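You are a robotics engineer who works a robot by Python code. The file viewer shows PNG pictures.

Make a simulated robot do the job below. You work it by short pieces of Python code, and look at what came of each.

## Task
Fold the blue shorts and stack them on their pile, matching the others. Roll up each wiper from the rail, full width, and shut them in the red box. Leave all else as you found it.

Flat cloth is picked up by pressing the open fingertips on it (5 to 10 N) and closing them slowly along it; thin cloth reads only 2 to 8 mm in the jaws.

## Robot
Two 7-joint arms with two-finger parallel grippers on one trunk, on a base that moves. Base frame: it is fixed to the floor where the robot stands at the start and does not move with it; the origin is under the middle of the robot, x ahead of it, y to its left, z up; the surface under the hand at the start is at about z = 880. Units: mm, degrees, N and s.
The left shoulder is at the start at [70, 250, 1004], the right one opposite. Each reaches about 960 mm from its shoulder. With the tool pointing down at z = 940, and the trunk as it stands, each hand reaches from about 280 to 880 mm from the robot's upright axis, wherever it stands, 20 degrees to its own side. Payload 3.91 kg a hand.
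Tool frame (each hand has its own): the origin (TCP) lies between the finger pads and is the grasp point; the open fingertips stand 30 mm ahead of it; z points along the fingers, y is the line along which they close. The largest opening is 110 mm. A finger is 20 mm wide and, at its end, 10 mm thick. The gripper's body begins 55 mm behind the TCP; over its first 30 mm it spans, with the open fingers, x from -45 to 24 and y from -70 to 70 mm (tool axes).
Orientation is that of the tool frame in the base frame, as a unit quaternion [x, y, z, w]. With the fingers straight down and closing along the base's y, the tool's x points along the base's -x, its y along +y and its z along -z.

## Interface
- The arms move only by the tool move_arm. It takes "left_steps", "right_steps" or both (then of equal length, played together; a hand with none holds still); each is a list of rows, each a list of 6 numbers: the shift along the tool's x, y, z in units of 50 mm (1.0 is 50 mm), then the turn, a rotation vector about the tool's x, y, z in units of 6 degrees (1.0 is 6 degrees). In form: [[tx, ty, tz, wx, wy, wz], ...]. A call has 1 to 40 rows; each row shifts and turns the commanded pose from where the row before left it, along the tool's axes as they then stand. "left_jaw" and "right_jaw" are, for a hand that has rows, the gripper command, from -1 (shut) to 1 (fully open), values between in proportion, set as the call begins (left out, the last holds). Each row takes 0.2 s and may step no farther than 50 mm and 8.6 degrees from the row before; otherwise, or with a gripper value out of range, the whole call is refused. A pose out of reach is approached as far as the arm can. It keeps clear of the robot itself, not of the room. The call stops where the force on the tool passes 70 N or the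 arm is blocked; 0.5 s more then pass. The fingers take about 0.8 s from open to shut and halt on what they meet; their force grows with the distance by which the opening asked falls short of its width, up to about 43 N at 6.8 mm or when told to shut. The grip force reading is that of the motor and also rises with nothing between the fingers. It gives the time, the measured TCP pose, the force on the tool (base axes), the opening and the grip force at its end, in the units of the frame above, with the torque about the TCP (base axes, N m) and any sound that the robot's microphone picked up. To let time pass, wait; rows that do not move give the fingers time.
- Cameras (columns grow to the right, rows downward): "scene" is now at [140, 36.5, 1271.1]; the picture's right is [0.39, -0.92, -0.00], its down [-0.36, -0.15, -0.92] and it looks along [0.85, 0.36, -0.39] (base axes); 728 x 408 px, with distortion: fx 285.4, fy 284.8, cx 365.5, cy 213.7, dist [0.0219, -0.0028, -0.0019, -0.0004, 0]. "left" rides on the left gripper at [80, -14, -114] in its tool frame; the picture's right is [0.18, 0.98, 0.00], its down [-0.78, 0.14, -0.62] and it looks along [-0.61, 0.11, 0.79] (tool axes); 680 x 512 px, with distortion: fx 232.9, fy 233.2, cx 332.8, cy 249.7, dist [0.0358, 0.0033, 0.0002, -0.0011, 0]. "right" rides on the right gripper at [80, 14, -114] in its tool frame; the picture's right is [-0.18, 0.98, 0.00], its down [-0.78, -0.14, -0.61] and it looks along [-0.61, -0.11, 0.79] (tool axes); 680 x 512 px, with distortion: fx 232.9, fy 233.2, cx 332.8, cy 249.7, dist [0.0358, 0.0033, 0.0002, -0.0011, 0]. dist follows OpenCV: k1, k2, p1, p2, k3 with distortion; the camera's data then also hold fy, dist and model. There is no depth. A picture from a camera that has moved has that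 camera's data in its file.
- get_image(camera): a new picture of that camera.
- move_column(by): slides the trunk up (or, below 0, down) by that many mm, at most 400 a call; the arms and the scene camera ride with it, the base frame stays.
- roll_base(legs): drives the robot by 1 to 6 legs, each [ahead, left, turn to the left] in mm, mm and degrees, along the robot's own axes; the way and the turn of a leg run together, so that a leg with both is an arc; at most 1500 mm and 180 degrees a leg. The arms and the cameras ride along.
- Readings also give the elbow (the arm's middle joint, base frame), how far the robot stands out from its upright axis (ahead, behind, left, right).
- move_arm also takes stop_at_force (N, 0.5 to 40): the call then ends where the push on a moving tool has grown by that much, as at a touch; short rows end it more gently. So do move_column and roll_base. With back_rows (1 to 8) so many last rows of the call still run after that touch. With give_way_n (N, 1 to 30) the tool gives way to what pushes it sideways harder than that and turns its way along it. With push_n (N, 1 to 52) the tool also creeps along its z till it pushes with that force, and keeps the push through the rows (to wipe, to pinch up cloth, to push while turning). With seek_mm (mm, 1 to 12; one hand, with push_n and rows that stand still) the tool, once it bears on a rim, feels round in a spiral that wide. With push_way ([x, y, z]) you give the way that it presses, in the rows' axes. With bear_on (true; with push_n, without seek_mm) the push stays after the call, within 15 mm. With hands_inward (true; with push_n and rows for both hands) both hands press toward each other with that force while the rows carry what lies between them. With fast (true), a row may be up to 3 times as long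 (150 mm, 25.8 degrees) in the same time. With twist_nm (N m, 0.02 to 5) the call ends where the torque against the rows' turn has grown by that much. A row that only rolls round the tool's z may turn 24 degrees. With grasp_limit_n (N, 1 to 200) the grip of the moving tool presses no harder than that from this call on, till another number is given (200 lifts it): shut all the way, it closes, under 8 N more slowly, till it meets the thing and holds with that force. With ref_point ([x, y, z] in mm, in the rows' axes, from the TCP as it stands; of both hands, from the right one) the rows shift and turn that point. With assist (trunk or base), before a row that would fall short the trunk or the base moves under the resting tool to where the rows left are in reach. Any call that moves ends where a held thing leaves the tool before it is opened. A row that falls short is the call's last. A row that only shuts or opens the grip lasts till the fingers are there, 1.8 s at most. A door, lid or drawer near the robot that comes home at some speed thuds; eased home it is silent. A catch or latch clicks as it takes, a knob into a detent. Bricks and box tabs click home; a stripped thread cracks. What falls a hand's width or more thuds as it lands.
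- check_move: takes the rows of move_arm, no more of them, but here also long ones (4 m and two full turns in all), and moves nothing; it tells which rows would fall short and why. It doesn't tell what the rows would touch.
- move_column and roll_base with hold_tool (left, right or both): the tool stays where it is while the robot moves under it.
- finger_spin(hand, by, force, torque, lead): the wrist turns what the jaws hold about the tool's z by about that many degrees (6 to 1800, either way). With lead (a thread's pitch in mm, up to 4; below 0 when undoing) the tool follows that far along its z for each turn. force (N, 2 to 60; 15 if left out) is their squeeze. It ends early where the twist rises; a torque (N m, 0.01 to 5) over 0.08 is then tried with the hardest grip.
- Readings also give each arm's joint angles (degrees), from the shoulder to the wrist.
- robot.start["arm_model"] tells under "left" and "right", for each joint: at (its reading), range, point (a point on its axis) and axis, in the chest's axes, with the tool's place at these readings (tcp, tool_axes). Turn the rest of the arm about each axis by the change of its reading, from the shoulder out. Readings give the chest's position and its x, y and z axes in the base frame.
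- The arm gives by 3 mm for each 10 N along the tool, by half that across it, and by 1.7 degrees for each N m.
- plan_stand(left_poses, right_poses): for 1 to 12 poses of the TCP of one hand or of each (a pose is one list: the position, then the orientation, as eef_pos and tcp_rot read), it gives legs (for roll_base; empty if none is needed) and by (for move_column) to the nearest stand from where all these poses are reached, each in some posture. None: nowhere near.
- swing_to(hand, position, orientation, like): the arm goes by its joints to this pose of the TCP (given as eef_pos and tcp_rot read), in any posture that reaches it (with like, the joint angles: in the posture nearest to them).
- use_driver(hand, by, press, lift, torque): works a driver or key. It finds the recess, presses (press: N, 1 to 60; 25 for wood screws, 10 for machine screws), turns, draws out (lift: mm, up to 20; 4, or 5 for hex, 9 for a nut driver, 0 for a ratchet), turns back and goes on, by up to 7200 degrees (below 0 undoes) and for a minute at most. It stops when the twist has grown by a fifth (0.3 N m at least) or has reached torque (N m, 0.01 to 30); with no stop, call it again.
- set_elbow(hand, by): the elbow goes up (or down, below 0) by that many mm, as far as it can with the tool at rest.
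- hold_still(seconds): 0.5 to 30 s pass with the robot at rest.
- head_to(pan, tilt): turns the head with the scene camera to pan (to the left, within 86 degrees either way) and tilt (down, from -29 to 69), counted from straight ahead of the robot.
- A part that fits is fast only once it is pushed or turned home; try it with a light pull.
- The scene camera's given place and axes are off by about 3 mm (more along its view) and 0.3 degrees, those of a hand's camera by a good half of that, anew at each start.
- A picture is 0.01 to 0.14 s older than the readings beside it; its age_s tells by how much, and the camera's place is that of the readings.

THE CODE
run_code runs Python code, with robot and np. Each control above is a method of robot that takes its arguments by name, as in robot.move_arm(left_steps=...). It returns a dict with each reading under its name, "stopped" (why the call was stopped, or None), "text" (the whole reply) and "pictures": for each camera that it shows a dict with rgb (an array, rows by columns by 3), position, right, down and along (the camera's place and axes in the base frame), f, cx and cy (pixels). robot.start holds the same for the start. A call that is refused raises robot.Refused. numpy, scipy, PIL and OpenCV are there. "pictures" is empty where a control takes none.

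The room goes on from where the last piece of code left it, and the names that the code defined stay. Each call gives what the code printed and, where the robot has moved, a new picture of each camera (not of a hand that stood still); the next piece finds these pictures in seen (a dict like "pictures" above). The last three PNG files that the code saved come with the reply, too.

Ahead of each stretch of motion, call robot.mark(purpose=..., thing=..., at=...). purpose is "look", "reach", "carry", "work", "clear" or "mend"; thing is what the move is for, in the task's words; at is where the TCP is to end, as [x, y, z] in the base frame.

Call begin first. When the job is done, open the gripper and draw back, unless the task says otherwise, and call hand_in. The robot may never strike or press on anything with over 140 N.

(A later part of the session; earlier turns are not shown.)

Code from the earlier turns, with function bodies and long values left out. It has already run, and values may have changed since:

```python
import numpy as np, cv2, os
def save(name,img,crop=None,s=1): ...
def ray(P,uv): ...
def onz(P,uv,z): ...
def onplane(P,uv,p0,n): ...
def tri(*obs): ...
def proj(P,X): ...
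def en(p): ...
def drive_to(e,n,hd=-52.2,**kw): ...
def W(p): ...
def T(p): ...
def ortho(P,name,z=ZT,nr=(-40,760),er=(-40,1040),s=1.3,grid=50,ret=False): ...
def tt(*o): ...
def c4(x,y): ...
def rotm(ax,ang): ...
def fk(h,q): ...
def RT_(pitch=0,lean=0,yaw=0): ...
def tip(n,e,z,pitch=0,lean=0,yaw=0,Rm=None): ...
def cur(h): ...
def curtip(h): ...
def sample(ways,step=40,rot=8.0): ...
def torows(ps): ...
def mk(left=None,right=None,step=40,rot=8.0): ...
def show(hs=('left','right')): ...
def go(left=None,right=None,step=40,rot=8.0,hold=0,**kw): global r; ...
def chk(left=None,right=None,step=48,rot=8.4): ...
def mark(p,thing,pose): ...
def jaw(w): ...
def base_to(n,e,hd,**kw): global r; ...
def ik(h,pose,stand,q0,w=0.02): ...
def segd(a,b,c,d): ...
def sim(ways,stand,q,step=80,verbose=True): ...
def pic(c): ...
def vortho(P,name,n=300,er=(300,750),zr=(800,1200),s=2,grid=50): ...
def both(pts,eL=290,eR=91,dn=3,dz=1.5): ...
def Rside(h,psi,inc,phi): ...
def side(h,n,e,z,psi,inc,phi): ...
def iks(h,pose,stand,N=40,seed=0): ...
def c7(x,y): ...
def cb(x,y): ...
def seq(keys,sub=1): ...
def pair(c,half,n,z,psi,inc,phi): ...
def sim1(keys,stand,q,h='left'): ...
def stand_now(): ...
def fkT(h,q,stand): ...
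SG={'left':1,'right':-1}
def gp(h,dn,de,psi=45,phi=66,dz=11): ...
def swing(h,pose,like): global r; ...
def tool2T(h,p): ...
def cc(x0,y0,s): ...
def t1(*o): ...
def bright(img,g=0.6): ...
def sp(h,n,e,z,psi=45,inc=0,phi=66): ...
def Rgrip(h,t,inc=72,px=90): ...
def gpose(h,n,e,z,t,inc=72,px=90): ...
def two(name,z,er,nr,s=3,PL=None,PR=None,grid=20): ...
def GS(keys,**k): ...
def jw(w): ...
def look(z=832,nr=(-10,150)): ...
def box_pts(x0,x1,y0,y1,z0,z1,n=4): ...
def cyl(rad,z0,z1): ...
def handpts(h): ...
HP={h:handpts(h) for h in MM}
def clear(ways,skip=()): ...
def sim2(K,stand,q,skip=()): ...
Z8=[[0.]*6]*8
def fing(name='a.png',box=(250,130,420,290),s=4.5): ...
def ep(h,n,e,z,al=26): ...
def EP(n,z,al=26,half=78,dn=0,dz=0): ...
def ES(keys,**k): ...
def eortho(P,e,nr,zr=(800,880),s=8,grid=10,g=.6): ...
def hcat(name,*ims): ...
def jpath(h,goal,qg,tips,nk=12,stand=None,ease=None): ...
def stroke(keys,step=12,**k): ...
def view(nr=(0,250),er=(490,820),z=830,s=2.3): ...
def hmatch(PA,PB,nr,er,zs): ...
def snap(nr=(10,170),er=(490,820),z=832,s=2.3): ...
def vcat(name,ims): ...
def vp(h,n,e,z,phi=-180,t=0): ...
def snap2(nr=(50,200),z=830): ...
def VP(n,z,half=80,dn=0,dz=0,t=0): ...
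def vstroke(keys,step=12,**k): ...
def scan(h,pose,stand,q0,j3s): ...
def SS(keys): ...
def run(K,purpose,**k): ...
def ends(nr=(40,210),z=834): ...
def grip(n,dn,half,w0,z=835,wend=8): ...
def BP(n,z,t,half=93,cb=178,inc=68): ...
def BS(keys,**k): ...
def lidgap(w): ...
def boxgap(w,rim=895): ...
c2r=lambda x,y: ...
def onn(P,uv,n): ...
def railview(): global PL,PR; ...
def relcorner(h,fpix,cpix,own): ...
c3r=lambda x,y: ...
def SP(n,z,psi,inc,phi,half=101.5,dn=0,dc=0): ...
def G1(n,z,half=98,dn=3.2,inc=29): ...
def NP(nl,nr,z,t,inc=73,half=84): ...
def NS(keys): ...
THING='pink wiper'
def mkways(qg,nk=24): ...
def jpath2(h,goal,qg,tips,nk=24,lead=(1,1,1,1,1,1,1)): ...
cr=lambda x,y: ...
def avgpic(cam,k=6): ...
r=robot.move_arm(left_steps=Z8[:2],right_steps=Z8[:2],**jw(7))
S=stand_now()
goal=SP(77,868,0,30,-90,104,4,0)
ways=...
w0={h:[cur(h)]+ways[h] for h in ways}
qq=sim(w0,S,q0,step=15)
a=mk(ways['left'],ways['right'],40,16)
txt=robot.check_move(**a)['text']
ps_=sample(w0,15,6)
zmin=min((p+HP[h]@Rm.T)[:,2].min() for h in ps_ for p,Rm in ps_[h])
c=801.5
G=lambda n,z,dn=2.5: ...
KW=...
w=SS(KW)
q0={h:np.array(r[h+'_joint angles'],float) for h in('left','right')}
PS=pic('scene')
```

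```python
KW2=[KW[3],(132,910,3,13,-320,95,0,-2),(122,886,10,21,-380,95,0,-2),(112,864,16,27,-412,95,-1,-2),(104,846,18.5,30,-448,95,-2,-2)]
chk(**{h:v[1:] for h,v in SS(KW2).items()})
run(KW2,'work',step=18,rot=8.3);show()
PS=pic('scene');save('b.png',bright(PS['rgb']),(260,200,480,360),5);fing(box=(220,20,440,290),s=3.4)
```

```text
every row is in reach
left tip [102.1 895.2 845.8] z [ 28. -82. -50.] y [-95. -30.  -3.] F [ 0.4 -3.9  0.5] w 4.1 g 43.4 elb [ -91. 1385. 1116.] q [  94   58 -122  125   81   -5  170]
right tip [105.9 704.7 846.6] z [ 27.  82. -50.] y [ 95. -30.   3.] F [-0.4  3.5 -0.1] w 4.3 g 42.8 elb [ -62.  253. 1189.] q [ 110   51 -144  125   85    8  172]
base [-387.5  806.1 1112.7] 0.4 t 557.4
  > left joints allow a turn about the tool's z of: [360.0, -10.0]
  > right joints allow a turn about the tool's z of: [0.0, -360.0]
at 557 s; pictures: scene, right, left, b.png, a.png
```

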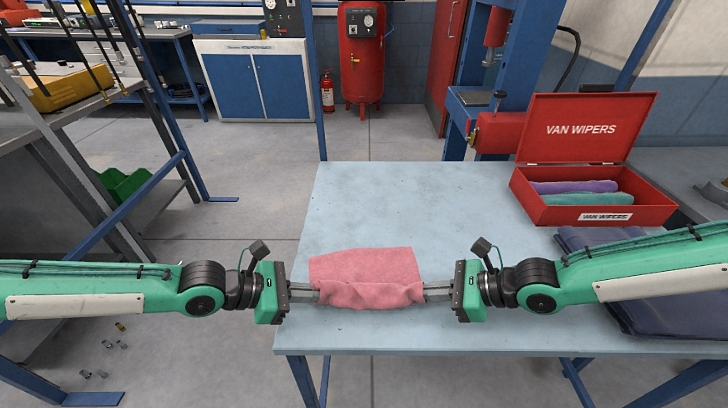

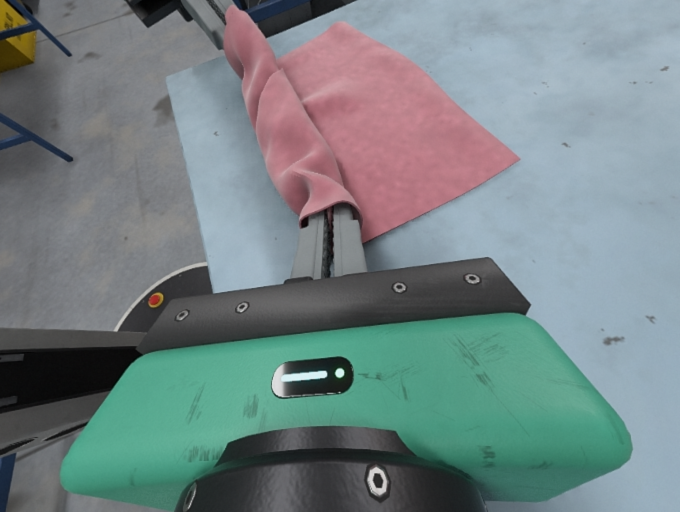

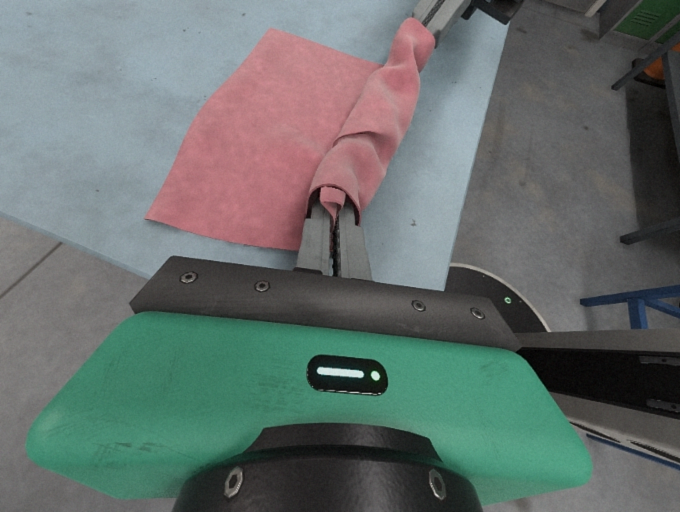

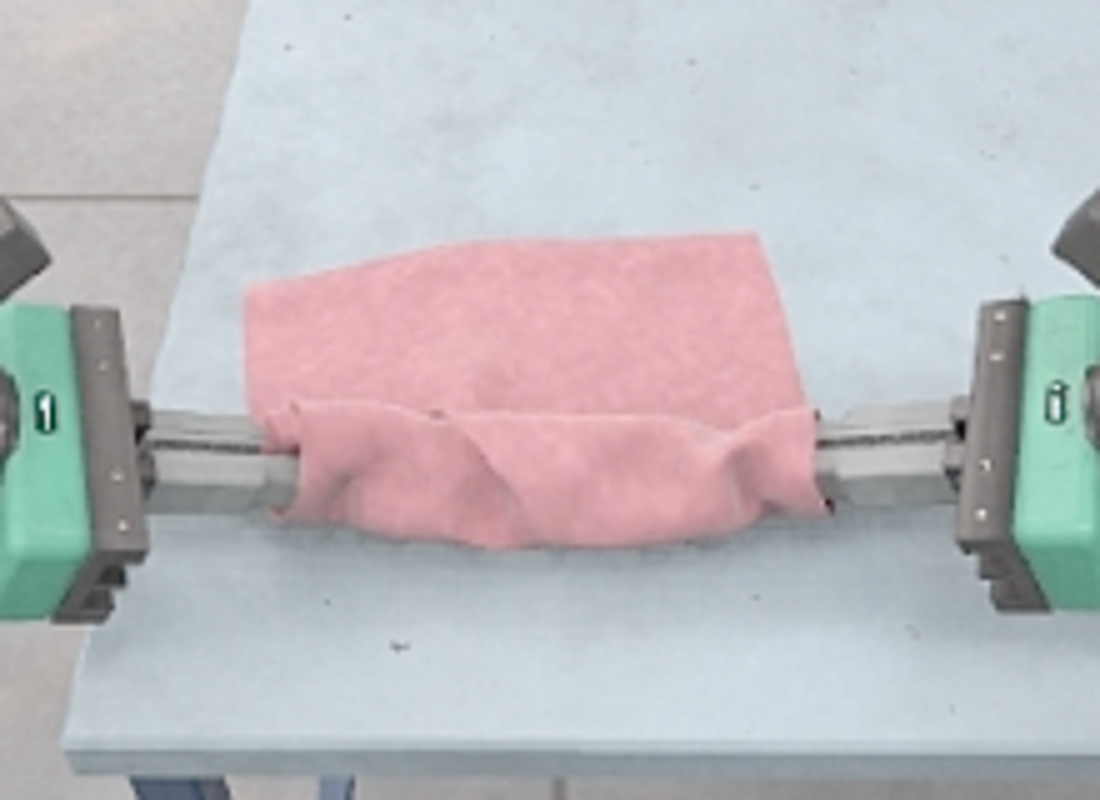

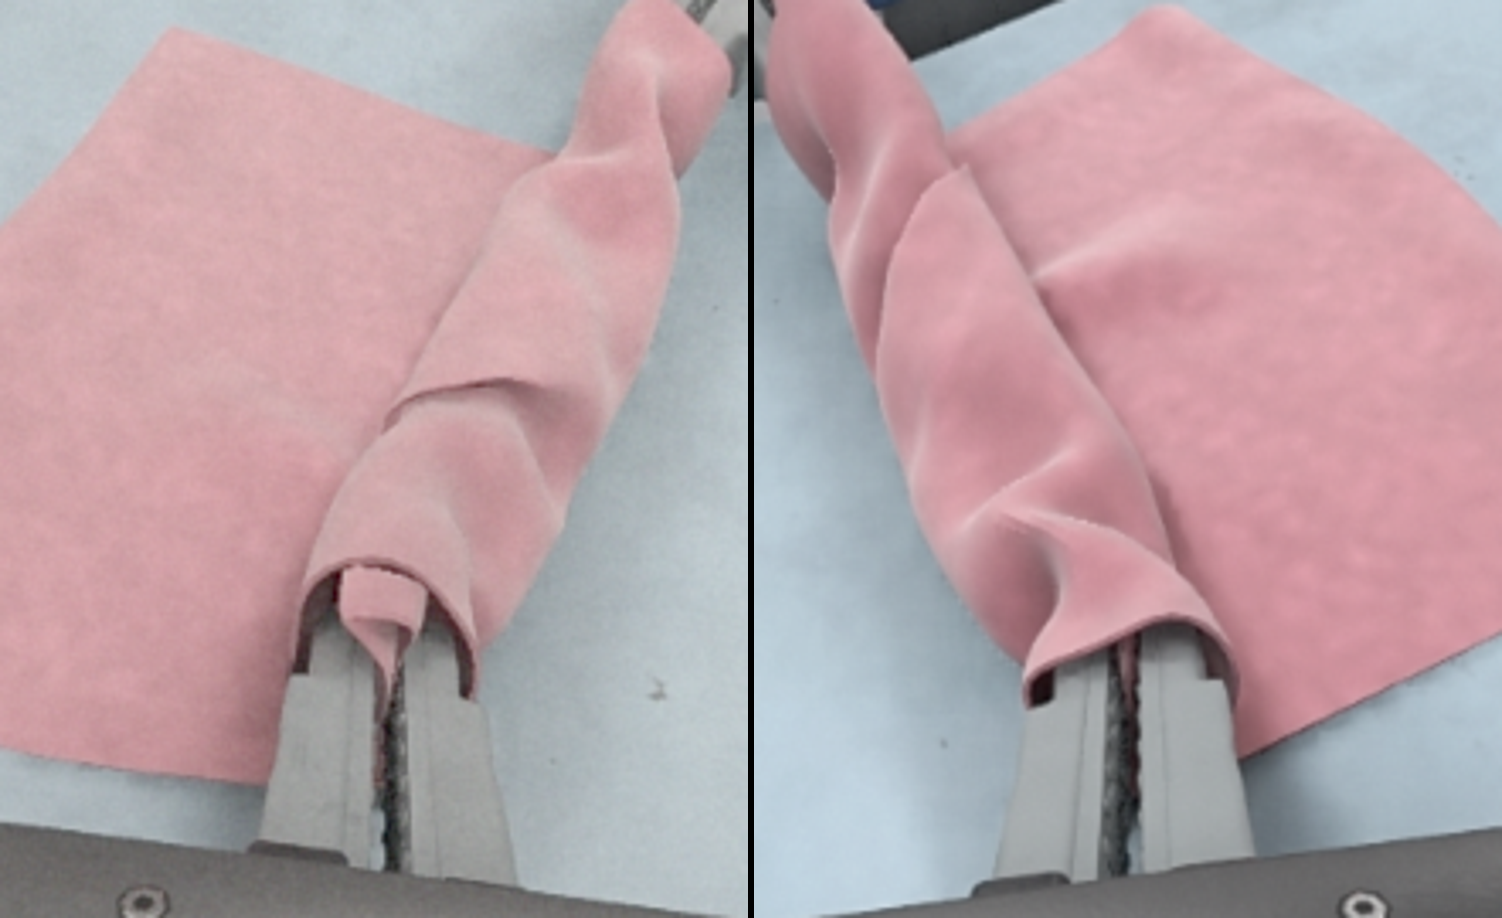

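```python
KR=[KW2[-1],(102,848,18.5,30,-444,111,-2,-2),(100,855,20,31,-434,127,-2,-2),(98,870,22,32,-422,144,-1,-1)]
q0={h:np.array(r[h+'_joint angles'],float) for h in('left','right')};sim(SS(KR),stand_now(),q0,step=10);chk(**{h:v[1:] for h,v in SS(KR).items()})
mark('clear',THING,SP(*KR[-1])['left'])
r=robot.move_arm(left_steps=Z8[:1],right_steps=Z8[:1],**jw(11));print(r['left_grip_width'],r['right_grip_width'])
run(KR,'clear',step=16,rot=7);show()
PS=pic('scene');ortho(PS,'t.png',z=826,er=(630,980),nr=(20,320),s=2.8,grid=20);fing(box=(180,20,480,290),s=2.6)
```

```text
err 4.2 clear 204 ('left', array([  91,   67, -115,  128,   94,  -14,  131]), array([-151., 1419., 1109.])) ('right', array([ 117,   60, -147,  129,   58,    2,  172]), array([-118.,  216., 1194.]))
right hand would fall short: row 1 (row 1: joint 3, 7 at its end (1 is at the shoulder); short by 9.0 mm and 2.0 degrees; another posture of the arm reaches the last pose; with assist the robot looks for a place from which the rows are in reach)
11.1 11.1
left tip [ 96.1 943.7 870. ] z [ 32. -78. -53.] y [-91. -10. -40.] F [ 0.3 -0.6  0.3] w 11.1 g 0.0 elb [-149. 1419. 1116.] q [  94   68 -118  129   92  -13  134]
right tip [ 99.2 662.7 864.7] z [ 32.  79. -53.] y [ 92. -13.  36.] F [-0.1 -0.  -0.1] w 11.1 g 0.1 elb [-111.  221. 1197.] q [ 117   58 -148  129   62    3  170]
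base [-387.5  806.1 1112.9] 0.4 t 564.6
  > right hand out of reach, approached as far as the arm can: row 5 (row 5: joint 3, 7 at its end (1 is at the shoulder); short by 8.0 mm and 3.0 degrees)
  > left joints allow a turn about the tool's z of: [300.0, -100.0]
  > right joints allow a turn about the tool's z of: [10.0, -360.0]
at 565 s; pictures: scene, right, left, t.png, a.png
```

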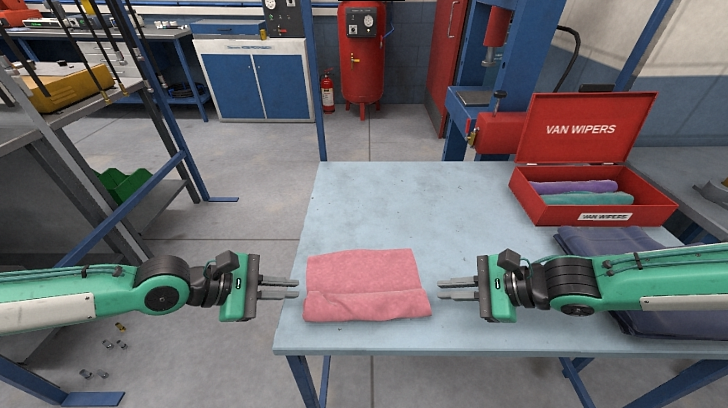

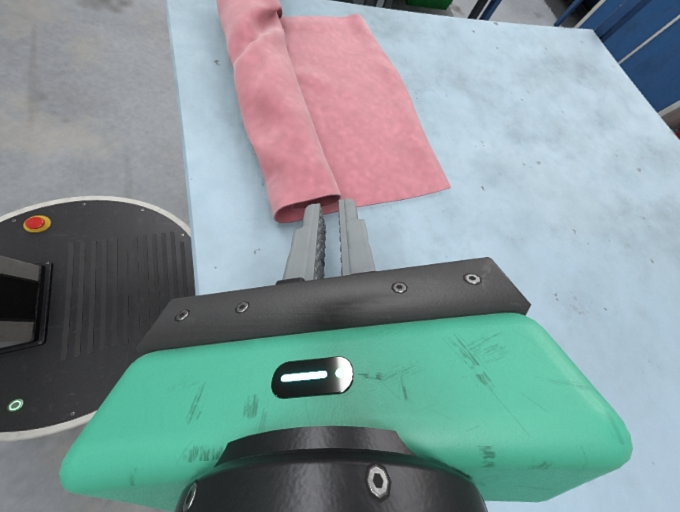

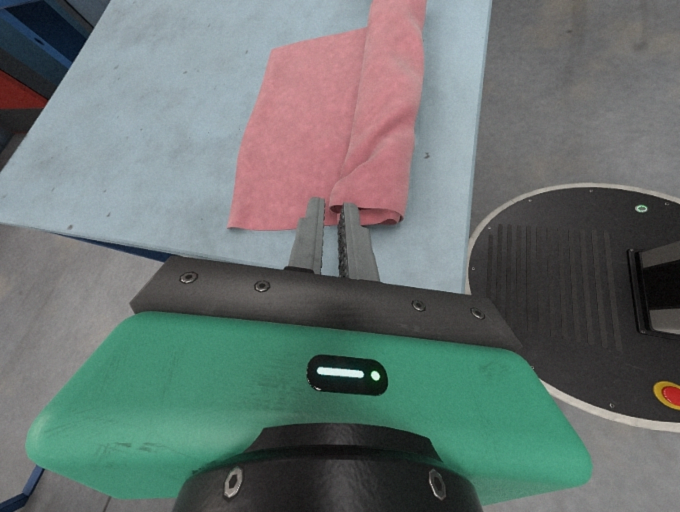

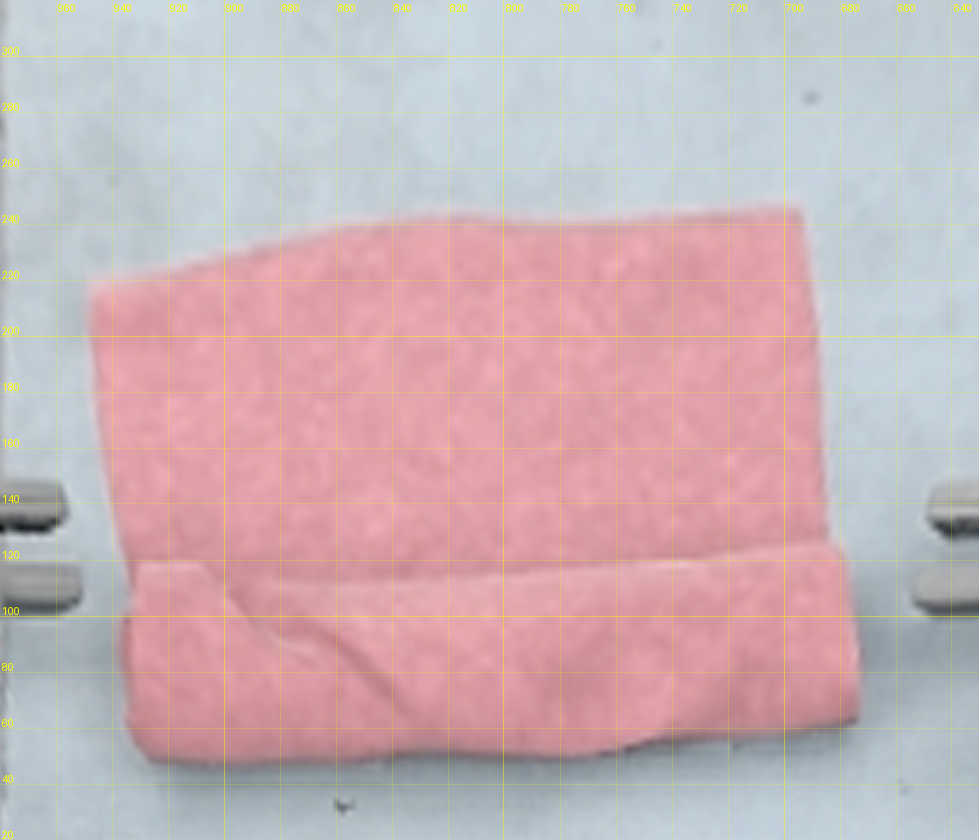

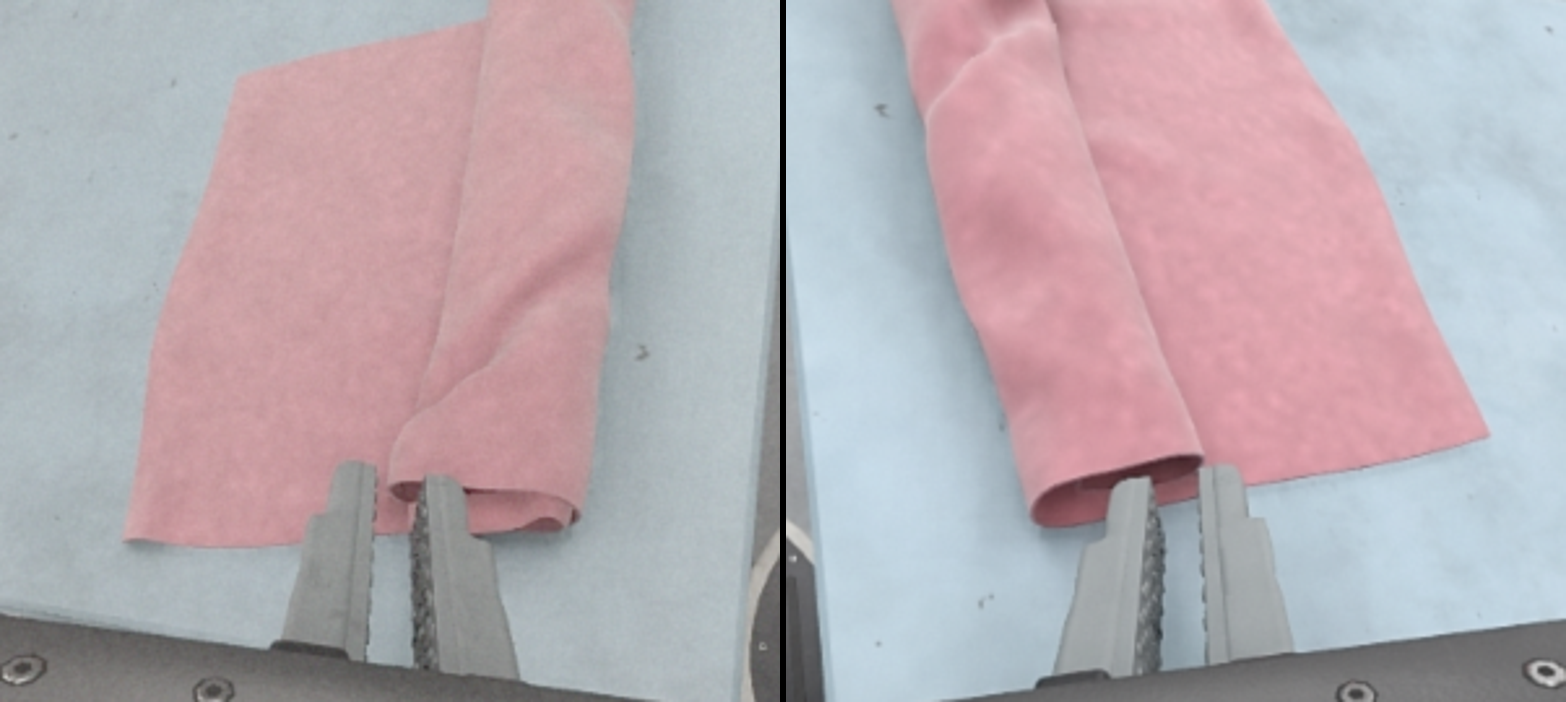

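```python
c=805;S=stand_now();q0={h:np.array(r[h+'_joint angles'],float) for h in('left','right')}
goal=SP(87,868,0,30,-90,104,-4.5,0)
ways={h:jpath2(h,goal[h],[68,62,-91,120,-58,32,-61],[(100,c-2+SG[h]*138,918),(98,c+SG[h]*124,945),(92,c+SG[h]*113,918)],lead=(.5,1,.5,1,1,1.6,1.1) if h=='left' else (1,1,1,1,1,1.3,1.1)) for h in('left','right')}
w0={h:[cur(h)]+ways[h] for h in ways};qq=sim(w0,S,q0,step=15);clear(w0)
a=mk(ways['left'],ways['right'],40,16);txt=robot.check_move(**a)['text'];print(len(a['left_steps']),txt)
ps_=sample(w0,15,6);zmin=min((p+HP[h]@Rm.T)[:,2].min() for h in ps_ for p,Rm in ps_[h]);print(zmin)
if 'every row' in txt and min(qq['left'][5],qq['right'][5])>20 and max(qq['left'][4],qq['right'][4])<-30 and zmin>840:
    mark('reach',THING,goal['left'])
    go(**ways,step=40,rot=16,fast=True,hold=1,**jw(82));show()
    ends(nr=(25,165),z=832)
```

```text
err 0.6 clear 231 ('left', array([ 75,  62, -94, 119, -52,  34, -64]), array([-121., 1399., 1059.])) ('right', array([ 70,  62, -88, 118, -55,  36, -62]), array([-119.,  212., 1043.]))
{'table': (38, 'right', 6, 61), 'hands': 321}
23 every row is in reach
849.8741560255186
left tip [ 82.6 909.5 867.7] z [ -0. -87. -50.] y [-100.    0.    0.] F [-0.2 -1.5 -1.5] w 81.5 g 0.1 elb [-128. 1400. 1043.] q [ 70  62 -88 120 -56  36 -61]
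right tip [ 91.2 701.  868.7] z [  0.  87. -50.] y [100.  -1.   0.] F [ 0.4 -0.4  0.4] w 81.8 g 0.1 elb [-123.  210. 1042.] q [ 69  62 -87 119 -56  36 -61]
base [-387.5  806.1 1112.8] 0.4 t 570.3
  > left joints allow a turn about the tool's z of: [120.0, -290.0]
  > right joints allow a turn about the tool's z of: [290.0, -120.0]
at 570 s; pictures: scene, right, left, t.png
```

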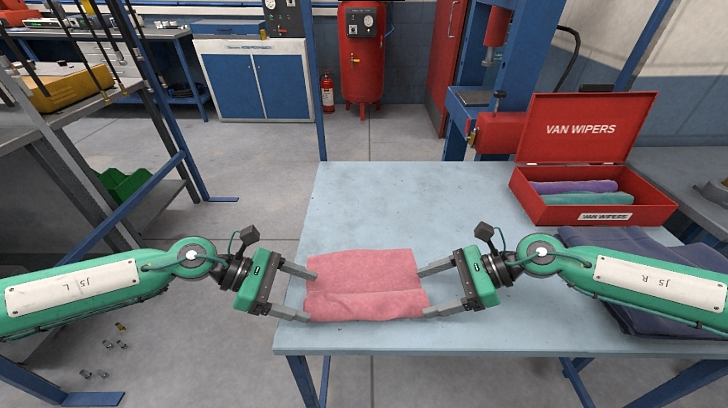

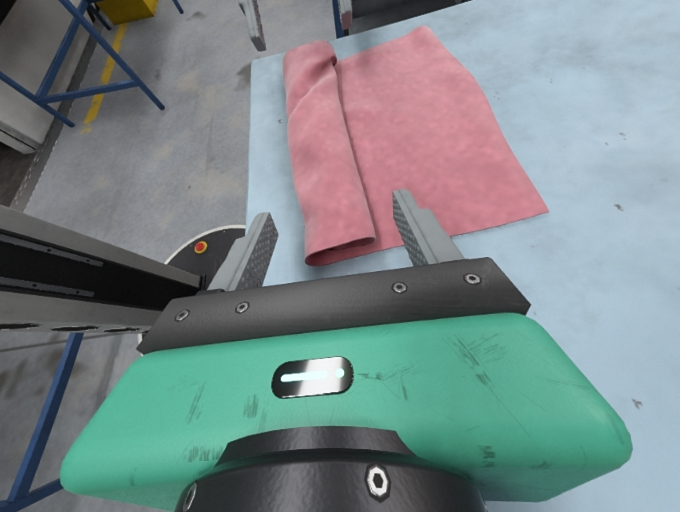

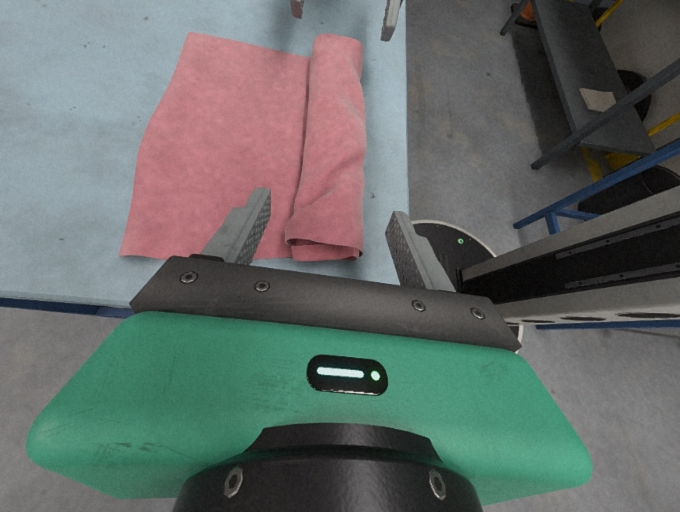

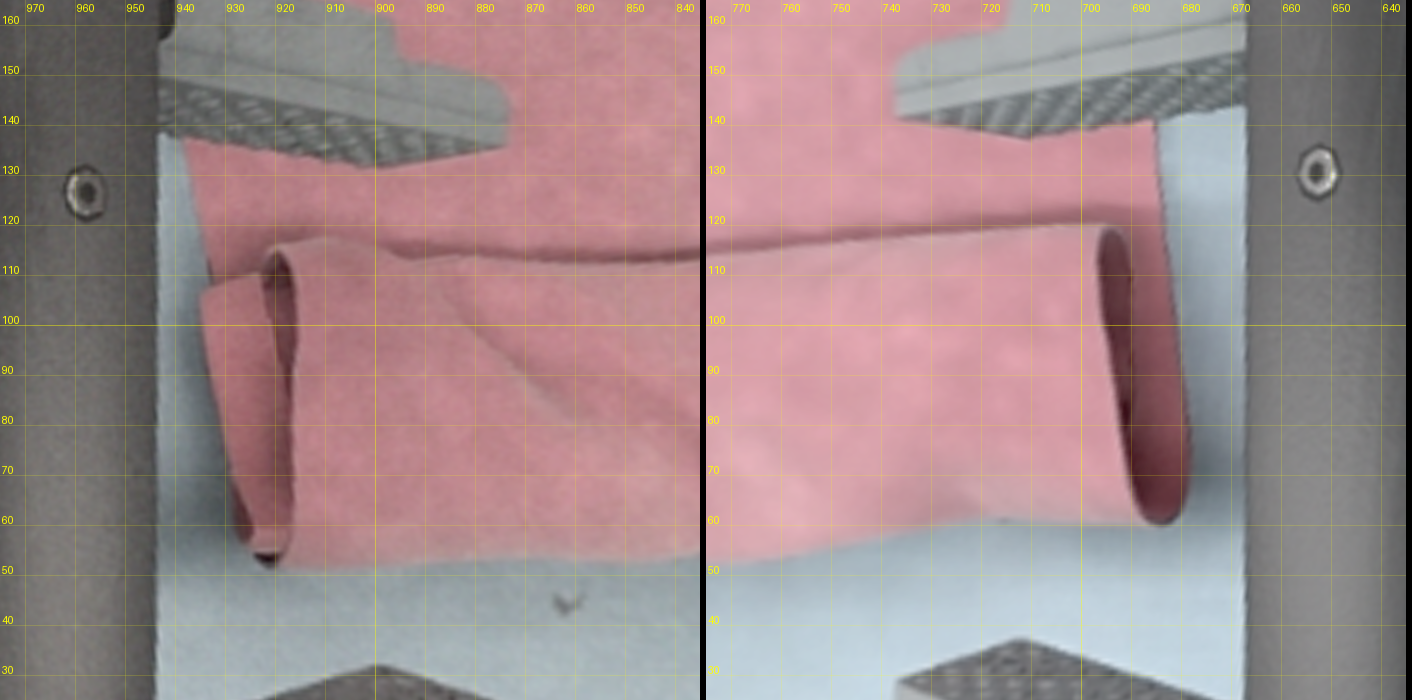

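```python
c=806.5
G=lambda n,z,dn=-4.5:G1(n,z,half=95.5,dn=dn,inc=30)
mark('reach',THING,G(87.5,834)['left'][0])
go(**G(87.5,834,-3),step=10);print(r['left_ft_force'],r['right_ft_force'])
mark('work',THING,G(62,837)['left'][0])
go(**G(83,834,-4),step=8,**jw(58))
go(**G(74,834.5),step=9,**jw(40))
go(**G(66,835.5),step=8,**jw(22));fing('u.png',box=(220,20,440,290),s=3.4)
go(**G(62,837.5),step=4,hold=2,left_jaw=-1,right_jaw=-1)
KW=[(62,837.5,0,30,-90,95.5,-4.5,0),(78,868,0,24,-125,96,-5.5,2),(108,899,0,15,-195,96,-6,4),(130,913,0,11.5,-258,95.5,-6.5,6),(134,906,4,15,-320,95.5,-6.5,6),(124,884,11,22,-378,96,-6,6)]
w=SS(KW);clear(w);chk(**{h:v[1:] for h,v in w.items()})
run(KW,'work',step=20,rot=8.3);show()
PS=pic('scene');save('b.png',bright(PS['rgb']),(260,200,480,360),5);fing(box=(220,20,440,290),s=3.4)
```

```text
[-1.4, -0.5, -1.5] [-0.4, -0.5, 0.5]
{'table': (11, 'right', 29, 52), 'hands': 291}
every row is in reach
left tip [117.6 908.5 883.6] z [ 18. -91. -38.] y [-37.  30. -88.] F [ 0.1 -1.8 -0.1] w 5.4 g 43.1 elb [ -79. 1369. 1184.] q [ 110   53 -140  120   32   18  152]
right tip [130.1 715.7 882.1] z [ 18.  91. -38.] y [38. 29. 88.] F [0.1 0.2 0.2] w 4.6 g 43.2 elb [ -61.  252. 1182.] q [ 108   51 -138  118   36   18  149]
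base [-387.5  806.1 1114.1] 0.4 t 583.5
  > left joints allow a turn about the tool's z of: [360.0, -30.0]
  > right joints allow a turn about the tool's z of: [30.0, -360.0]
at 583 s; pictures: scene, right, left, u.png, b.png, a.png
```

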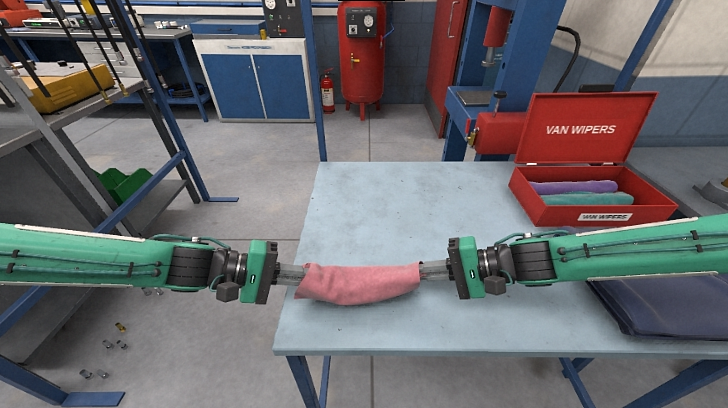

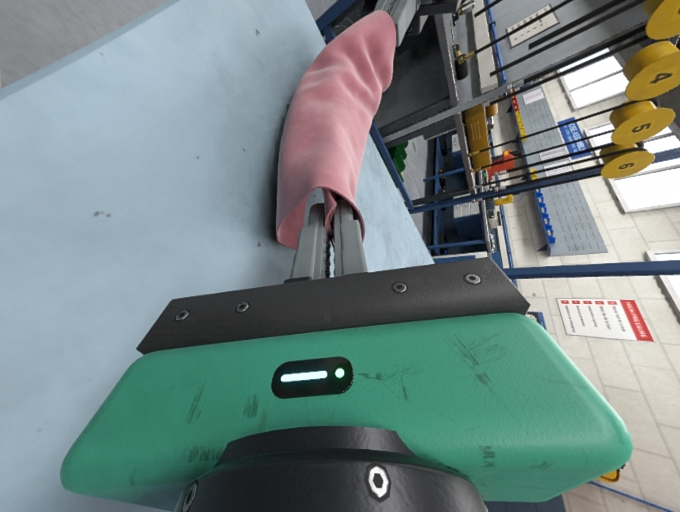

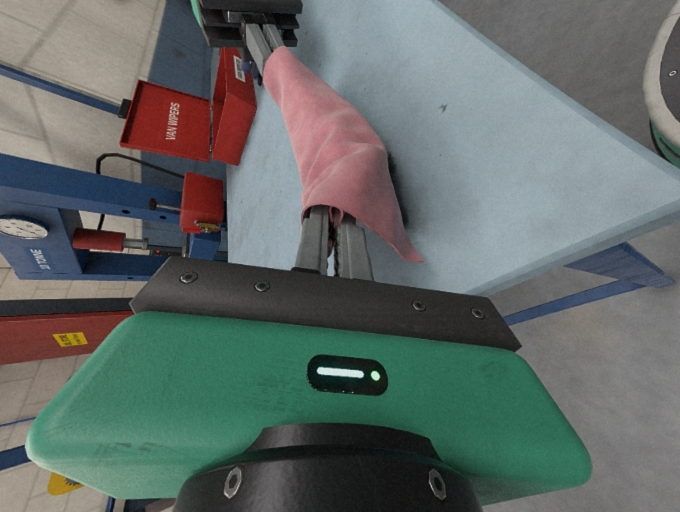

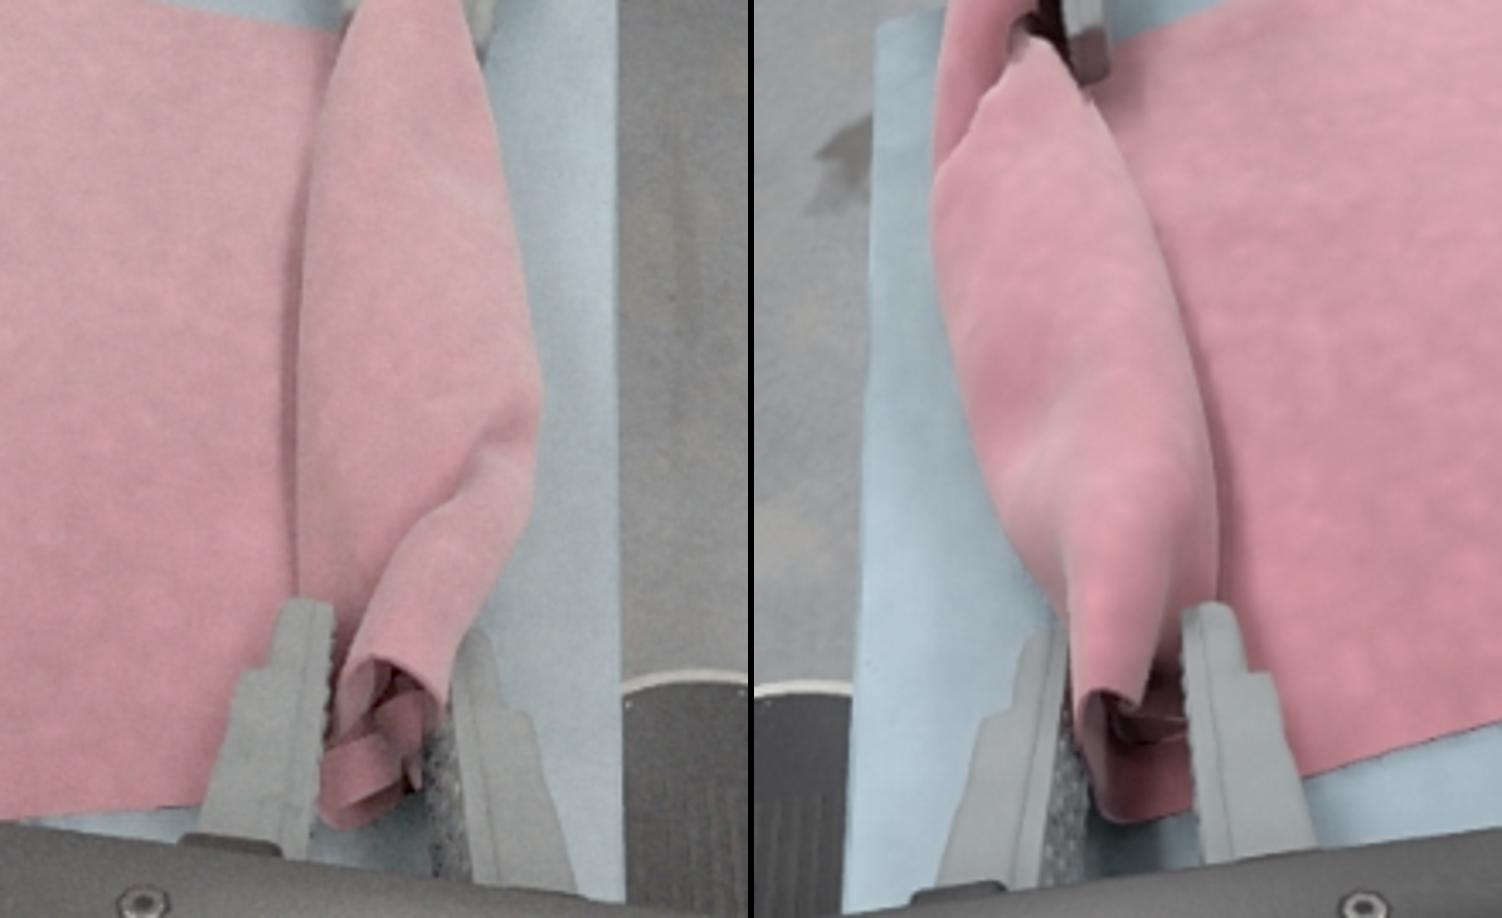

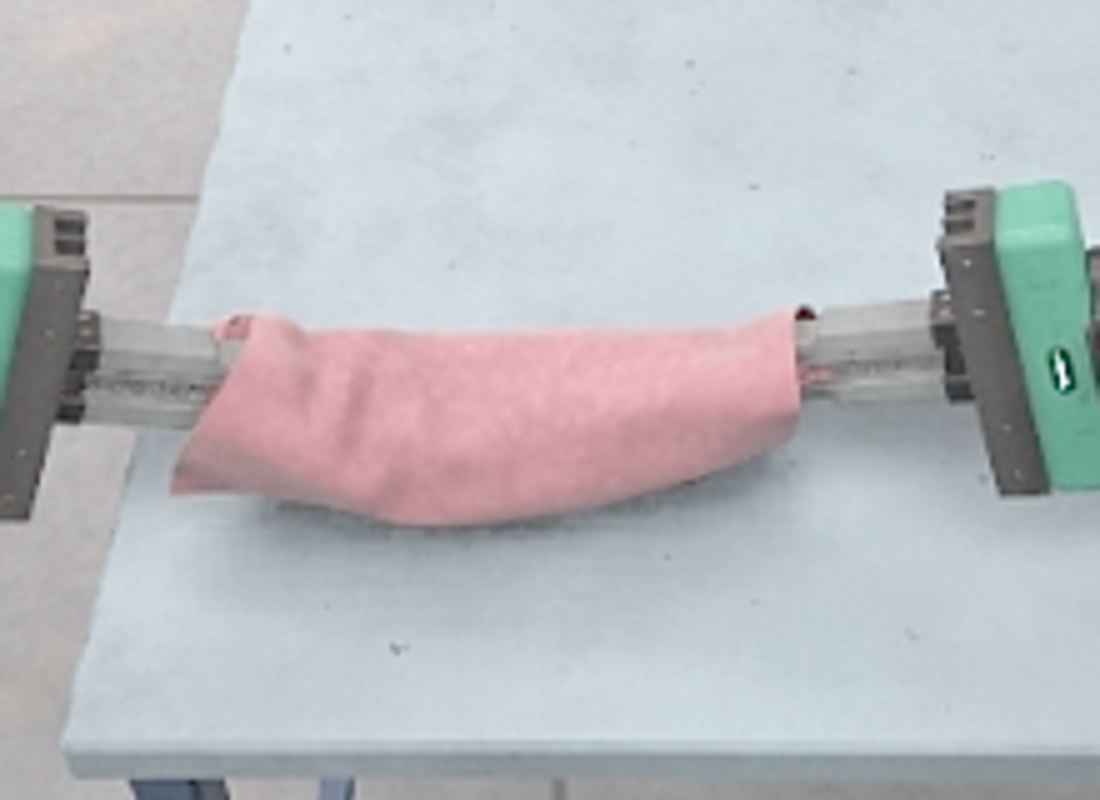

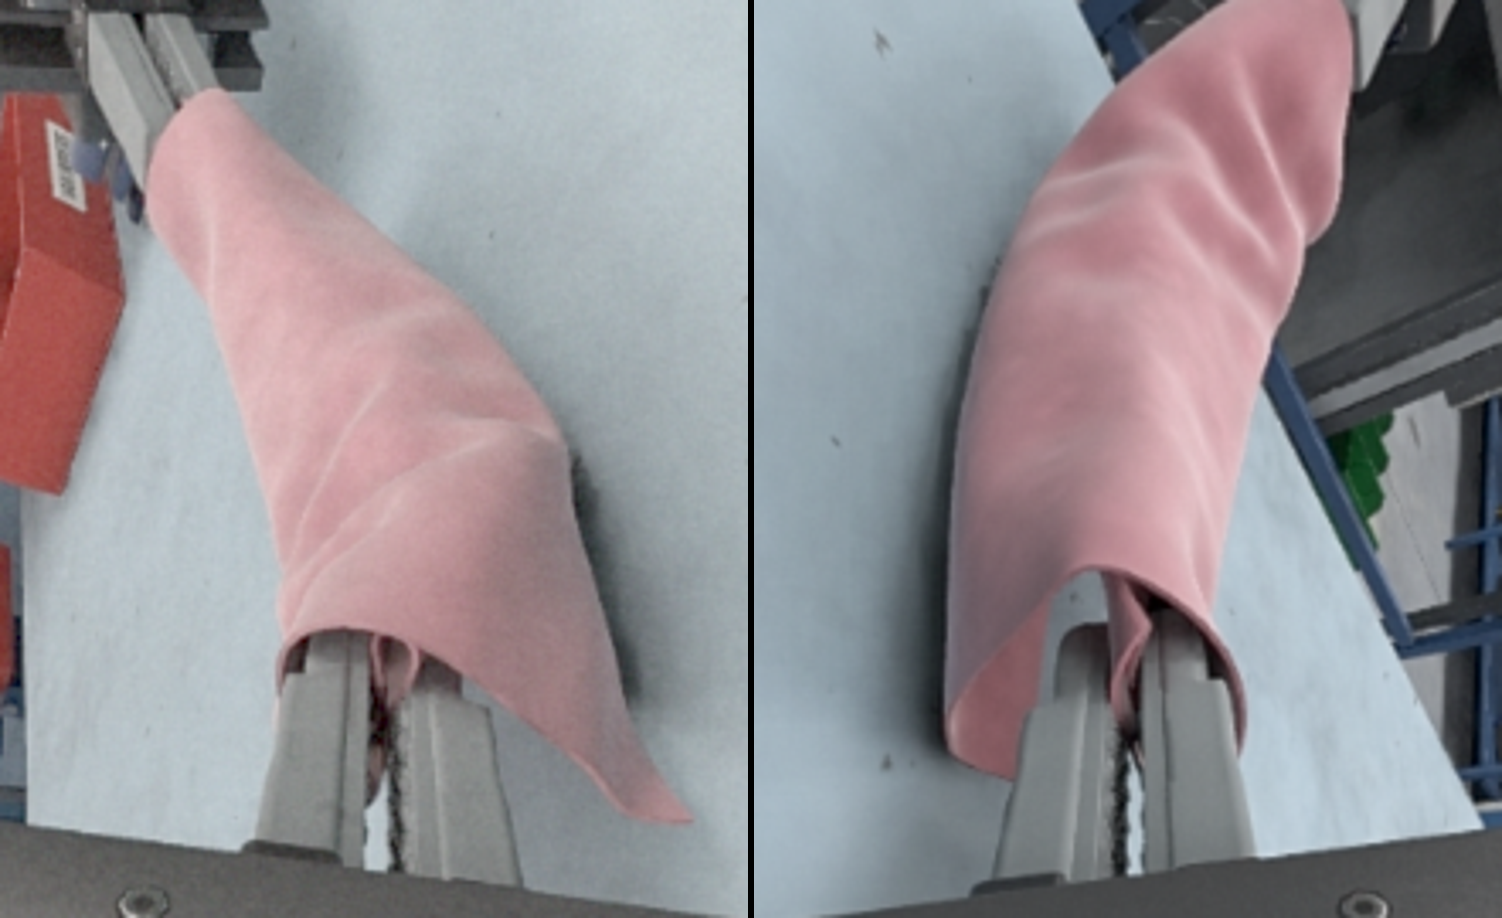

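```python
PL=pic('left');PR=pic('right');PS=pic('scene')
print(t1((PS,(294.2,298.4)),(PL,cc(220,20,3.4)(693,820))))
S=stand_now();q0={h:np.array(r[h+'_joint angles'],float) for h in('left','right')}
KD=[KW[-1],(130,870,11,26,-376,96,-5,6),(112,857,12,30,-376,96,-4,6),(90,847,13,33,-380,96,-3,6),(82,843,14,34,-388,96,-3,6)]
KR=[KD[-1],(81,845,14,34,-386,111,-3,6),(80,852,15,35,-382,127,-3,6),(80,868,16,37,-378,144,-2,6)]
q=sim(SS(KD),S,q0,step=10);q=sim(SS(KR),S,q,step=10);clear(SS(KD+KR[1:]));chk(**{h:v[1:] for h,v in SS(KD+KR[1:]).items()})
```

```text
(array([ 95.3, 954.4, 837.1]), [2.1, 2.1])
err 0.0 clear 203 ('left', array([ 110,   51, -143,  126,   36,    4,  158]), array([ -70., 1359., 1192.])) ('right', array([ 108,   50, -140,  126,   40,    2,  155]), array([ -57.,  256., 1184.]))
err 18.7 clear 203 ('left', array([ 116,   58, -147,  128,   10,    5,  172]), array([-117., 1391., 1198.])) ('right', array([ 117,   56, -147,  129,   13,    3,  172]), array([ -99.,  230., 1205.]))
{'table': (9, 'right', 6, 11), 'hands': 254}
left hand would fall short: row 5 (row 5: joint 3, 7 at its end (1 is at the shoulder); short by 30.0 mm and 5.0 degrees; another posture of the arm reaches the last pose; with assist the robot looks for a place from which the rows are in reach)
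right hand would fall short: row 5 (row 5: joint 3, 7 at its end (1 is at the shoulder); short by 22.0 mm and 4.0 degrees; another posture of the arm reaches the last pose; with assist the robot looks for a place from which the rows are in reach)
at 583 s; pictures: scene
```

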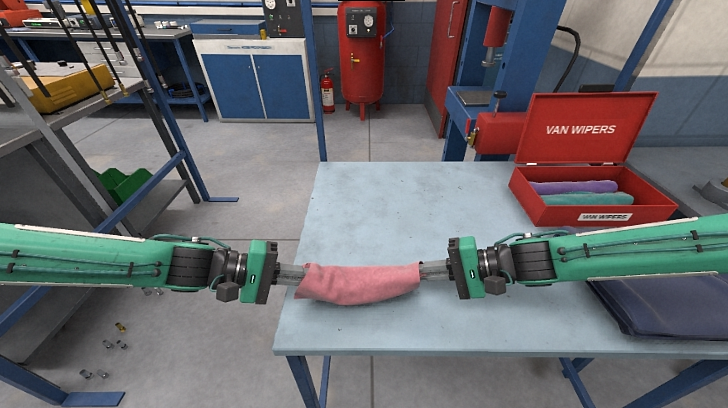

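```python
KD=[KW[-1],(132,869,12,26,-376,96,-5,6),(114,857,14,30,-376,96,-4,11),(92,847,16,33,-381,96,-3,15),(83,844,17,34,-390,96,-3,16)]
KR=[KD[-1],(82,846,19,34,-388,111,-3,16),(81,853,21.5,35,-386,127,-3,16),(81,869,23,37,-386,144,-2,16)]
q=sim(SS(KD),S,q0,step=10);q=sim(SS(KR),S,q,step=10);clear(SS(KD+KR[1:]));txt=robot.check_move(**mk(*[v[1:] for v in SS(KD+KR[1:]).values()],14,7))['text'];print(txt)
if 'every row' in txt:
    run(KD,'work',step=12,rot=7);show()
    PS=pic('scene');save('b.png',bright(PS['rgb']),(250,200,470,360),5);fing(box=(220,20,440,290),s=3.4)
```

```text
err 0.0 clear 201 ('left', array([ 110,   54, -142,  128,   38,    1,  158]), array([ -85., 1373., 1183.])) ('right', array([ 102,   53, -132,  128,   42,   -5,  155]), array([ -61.,  247., 1155.]))
err 0.6 clear 201 ('left', array([ 116,   64, -143,  131,   94,   -9,  100]), array([-147., 1410., 1183.])) ('right', array([ 116,   57, -143,  132,   45,   -7,  153]), array([-102.,  225., 1198.]))
{'table': (11, 'right', 6, 12), 'hands': 253}
every row is in reach
left tip [ 80.3 917.9 844.2] z [ 24. -80. -55.] y [-62.  31. -72.] F [ 0.2 -1.8  0. ] w 5.1 g 42.4 elb [ -87. 1376. 1180.] q [ 110   55 -141  128   38    1  157]
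right tip [ 86.6 726.6 844.5] z [ 24.  80. -55.] y [62. 31. 72.] F [0.1 0.5 0. ] w 4.6 g 43.3 elb [ -68.  242. 1148.] q [ 101   54 -130  128   52   -6  144]
base [-387.5  806.1 1114. ] 0.4 t 585.6
  > left joints allow a turn about the tool's z of: [360.0, -140.0]
  > right joints allow a turn about the tool's z of: [60.0, -360.0]
at 586 s; pictures: scene, right, left, b.png, a.png
```

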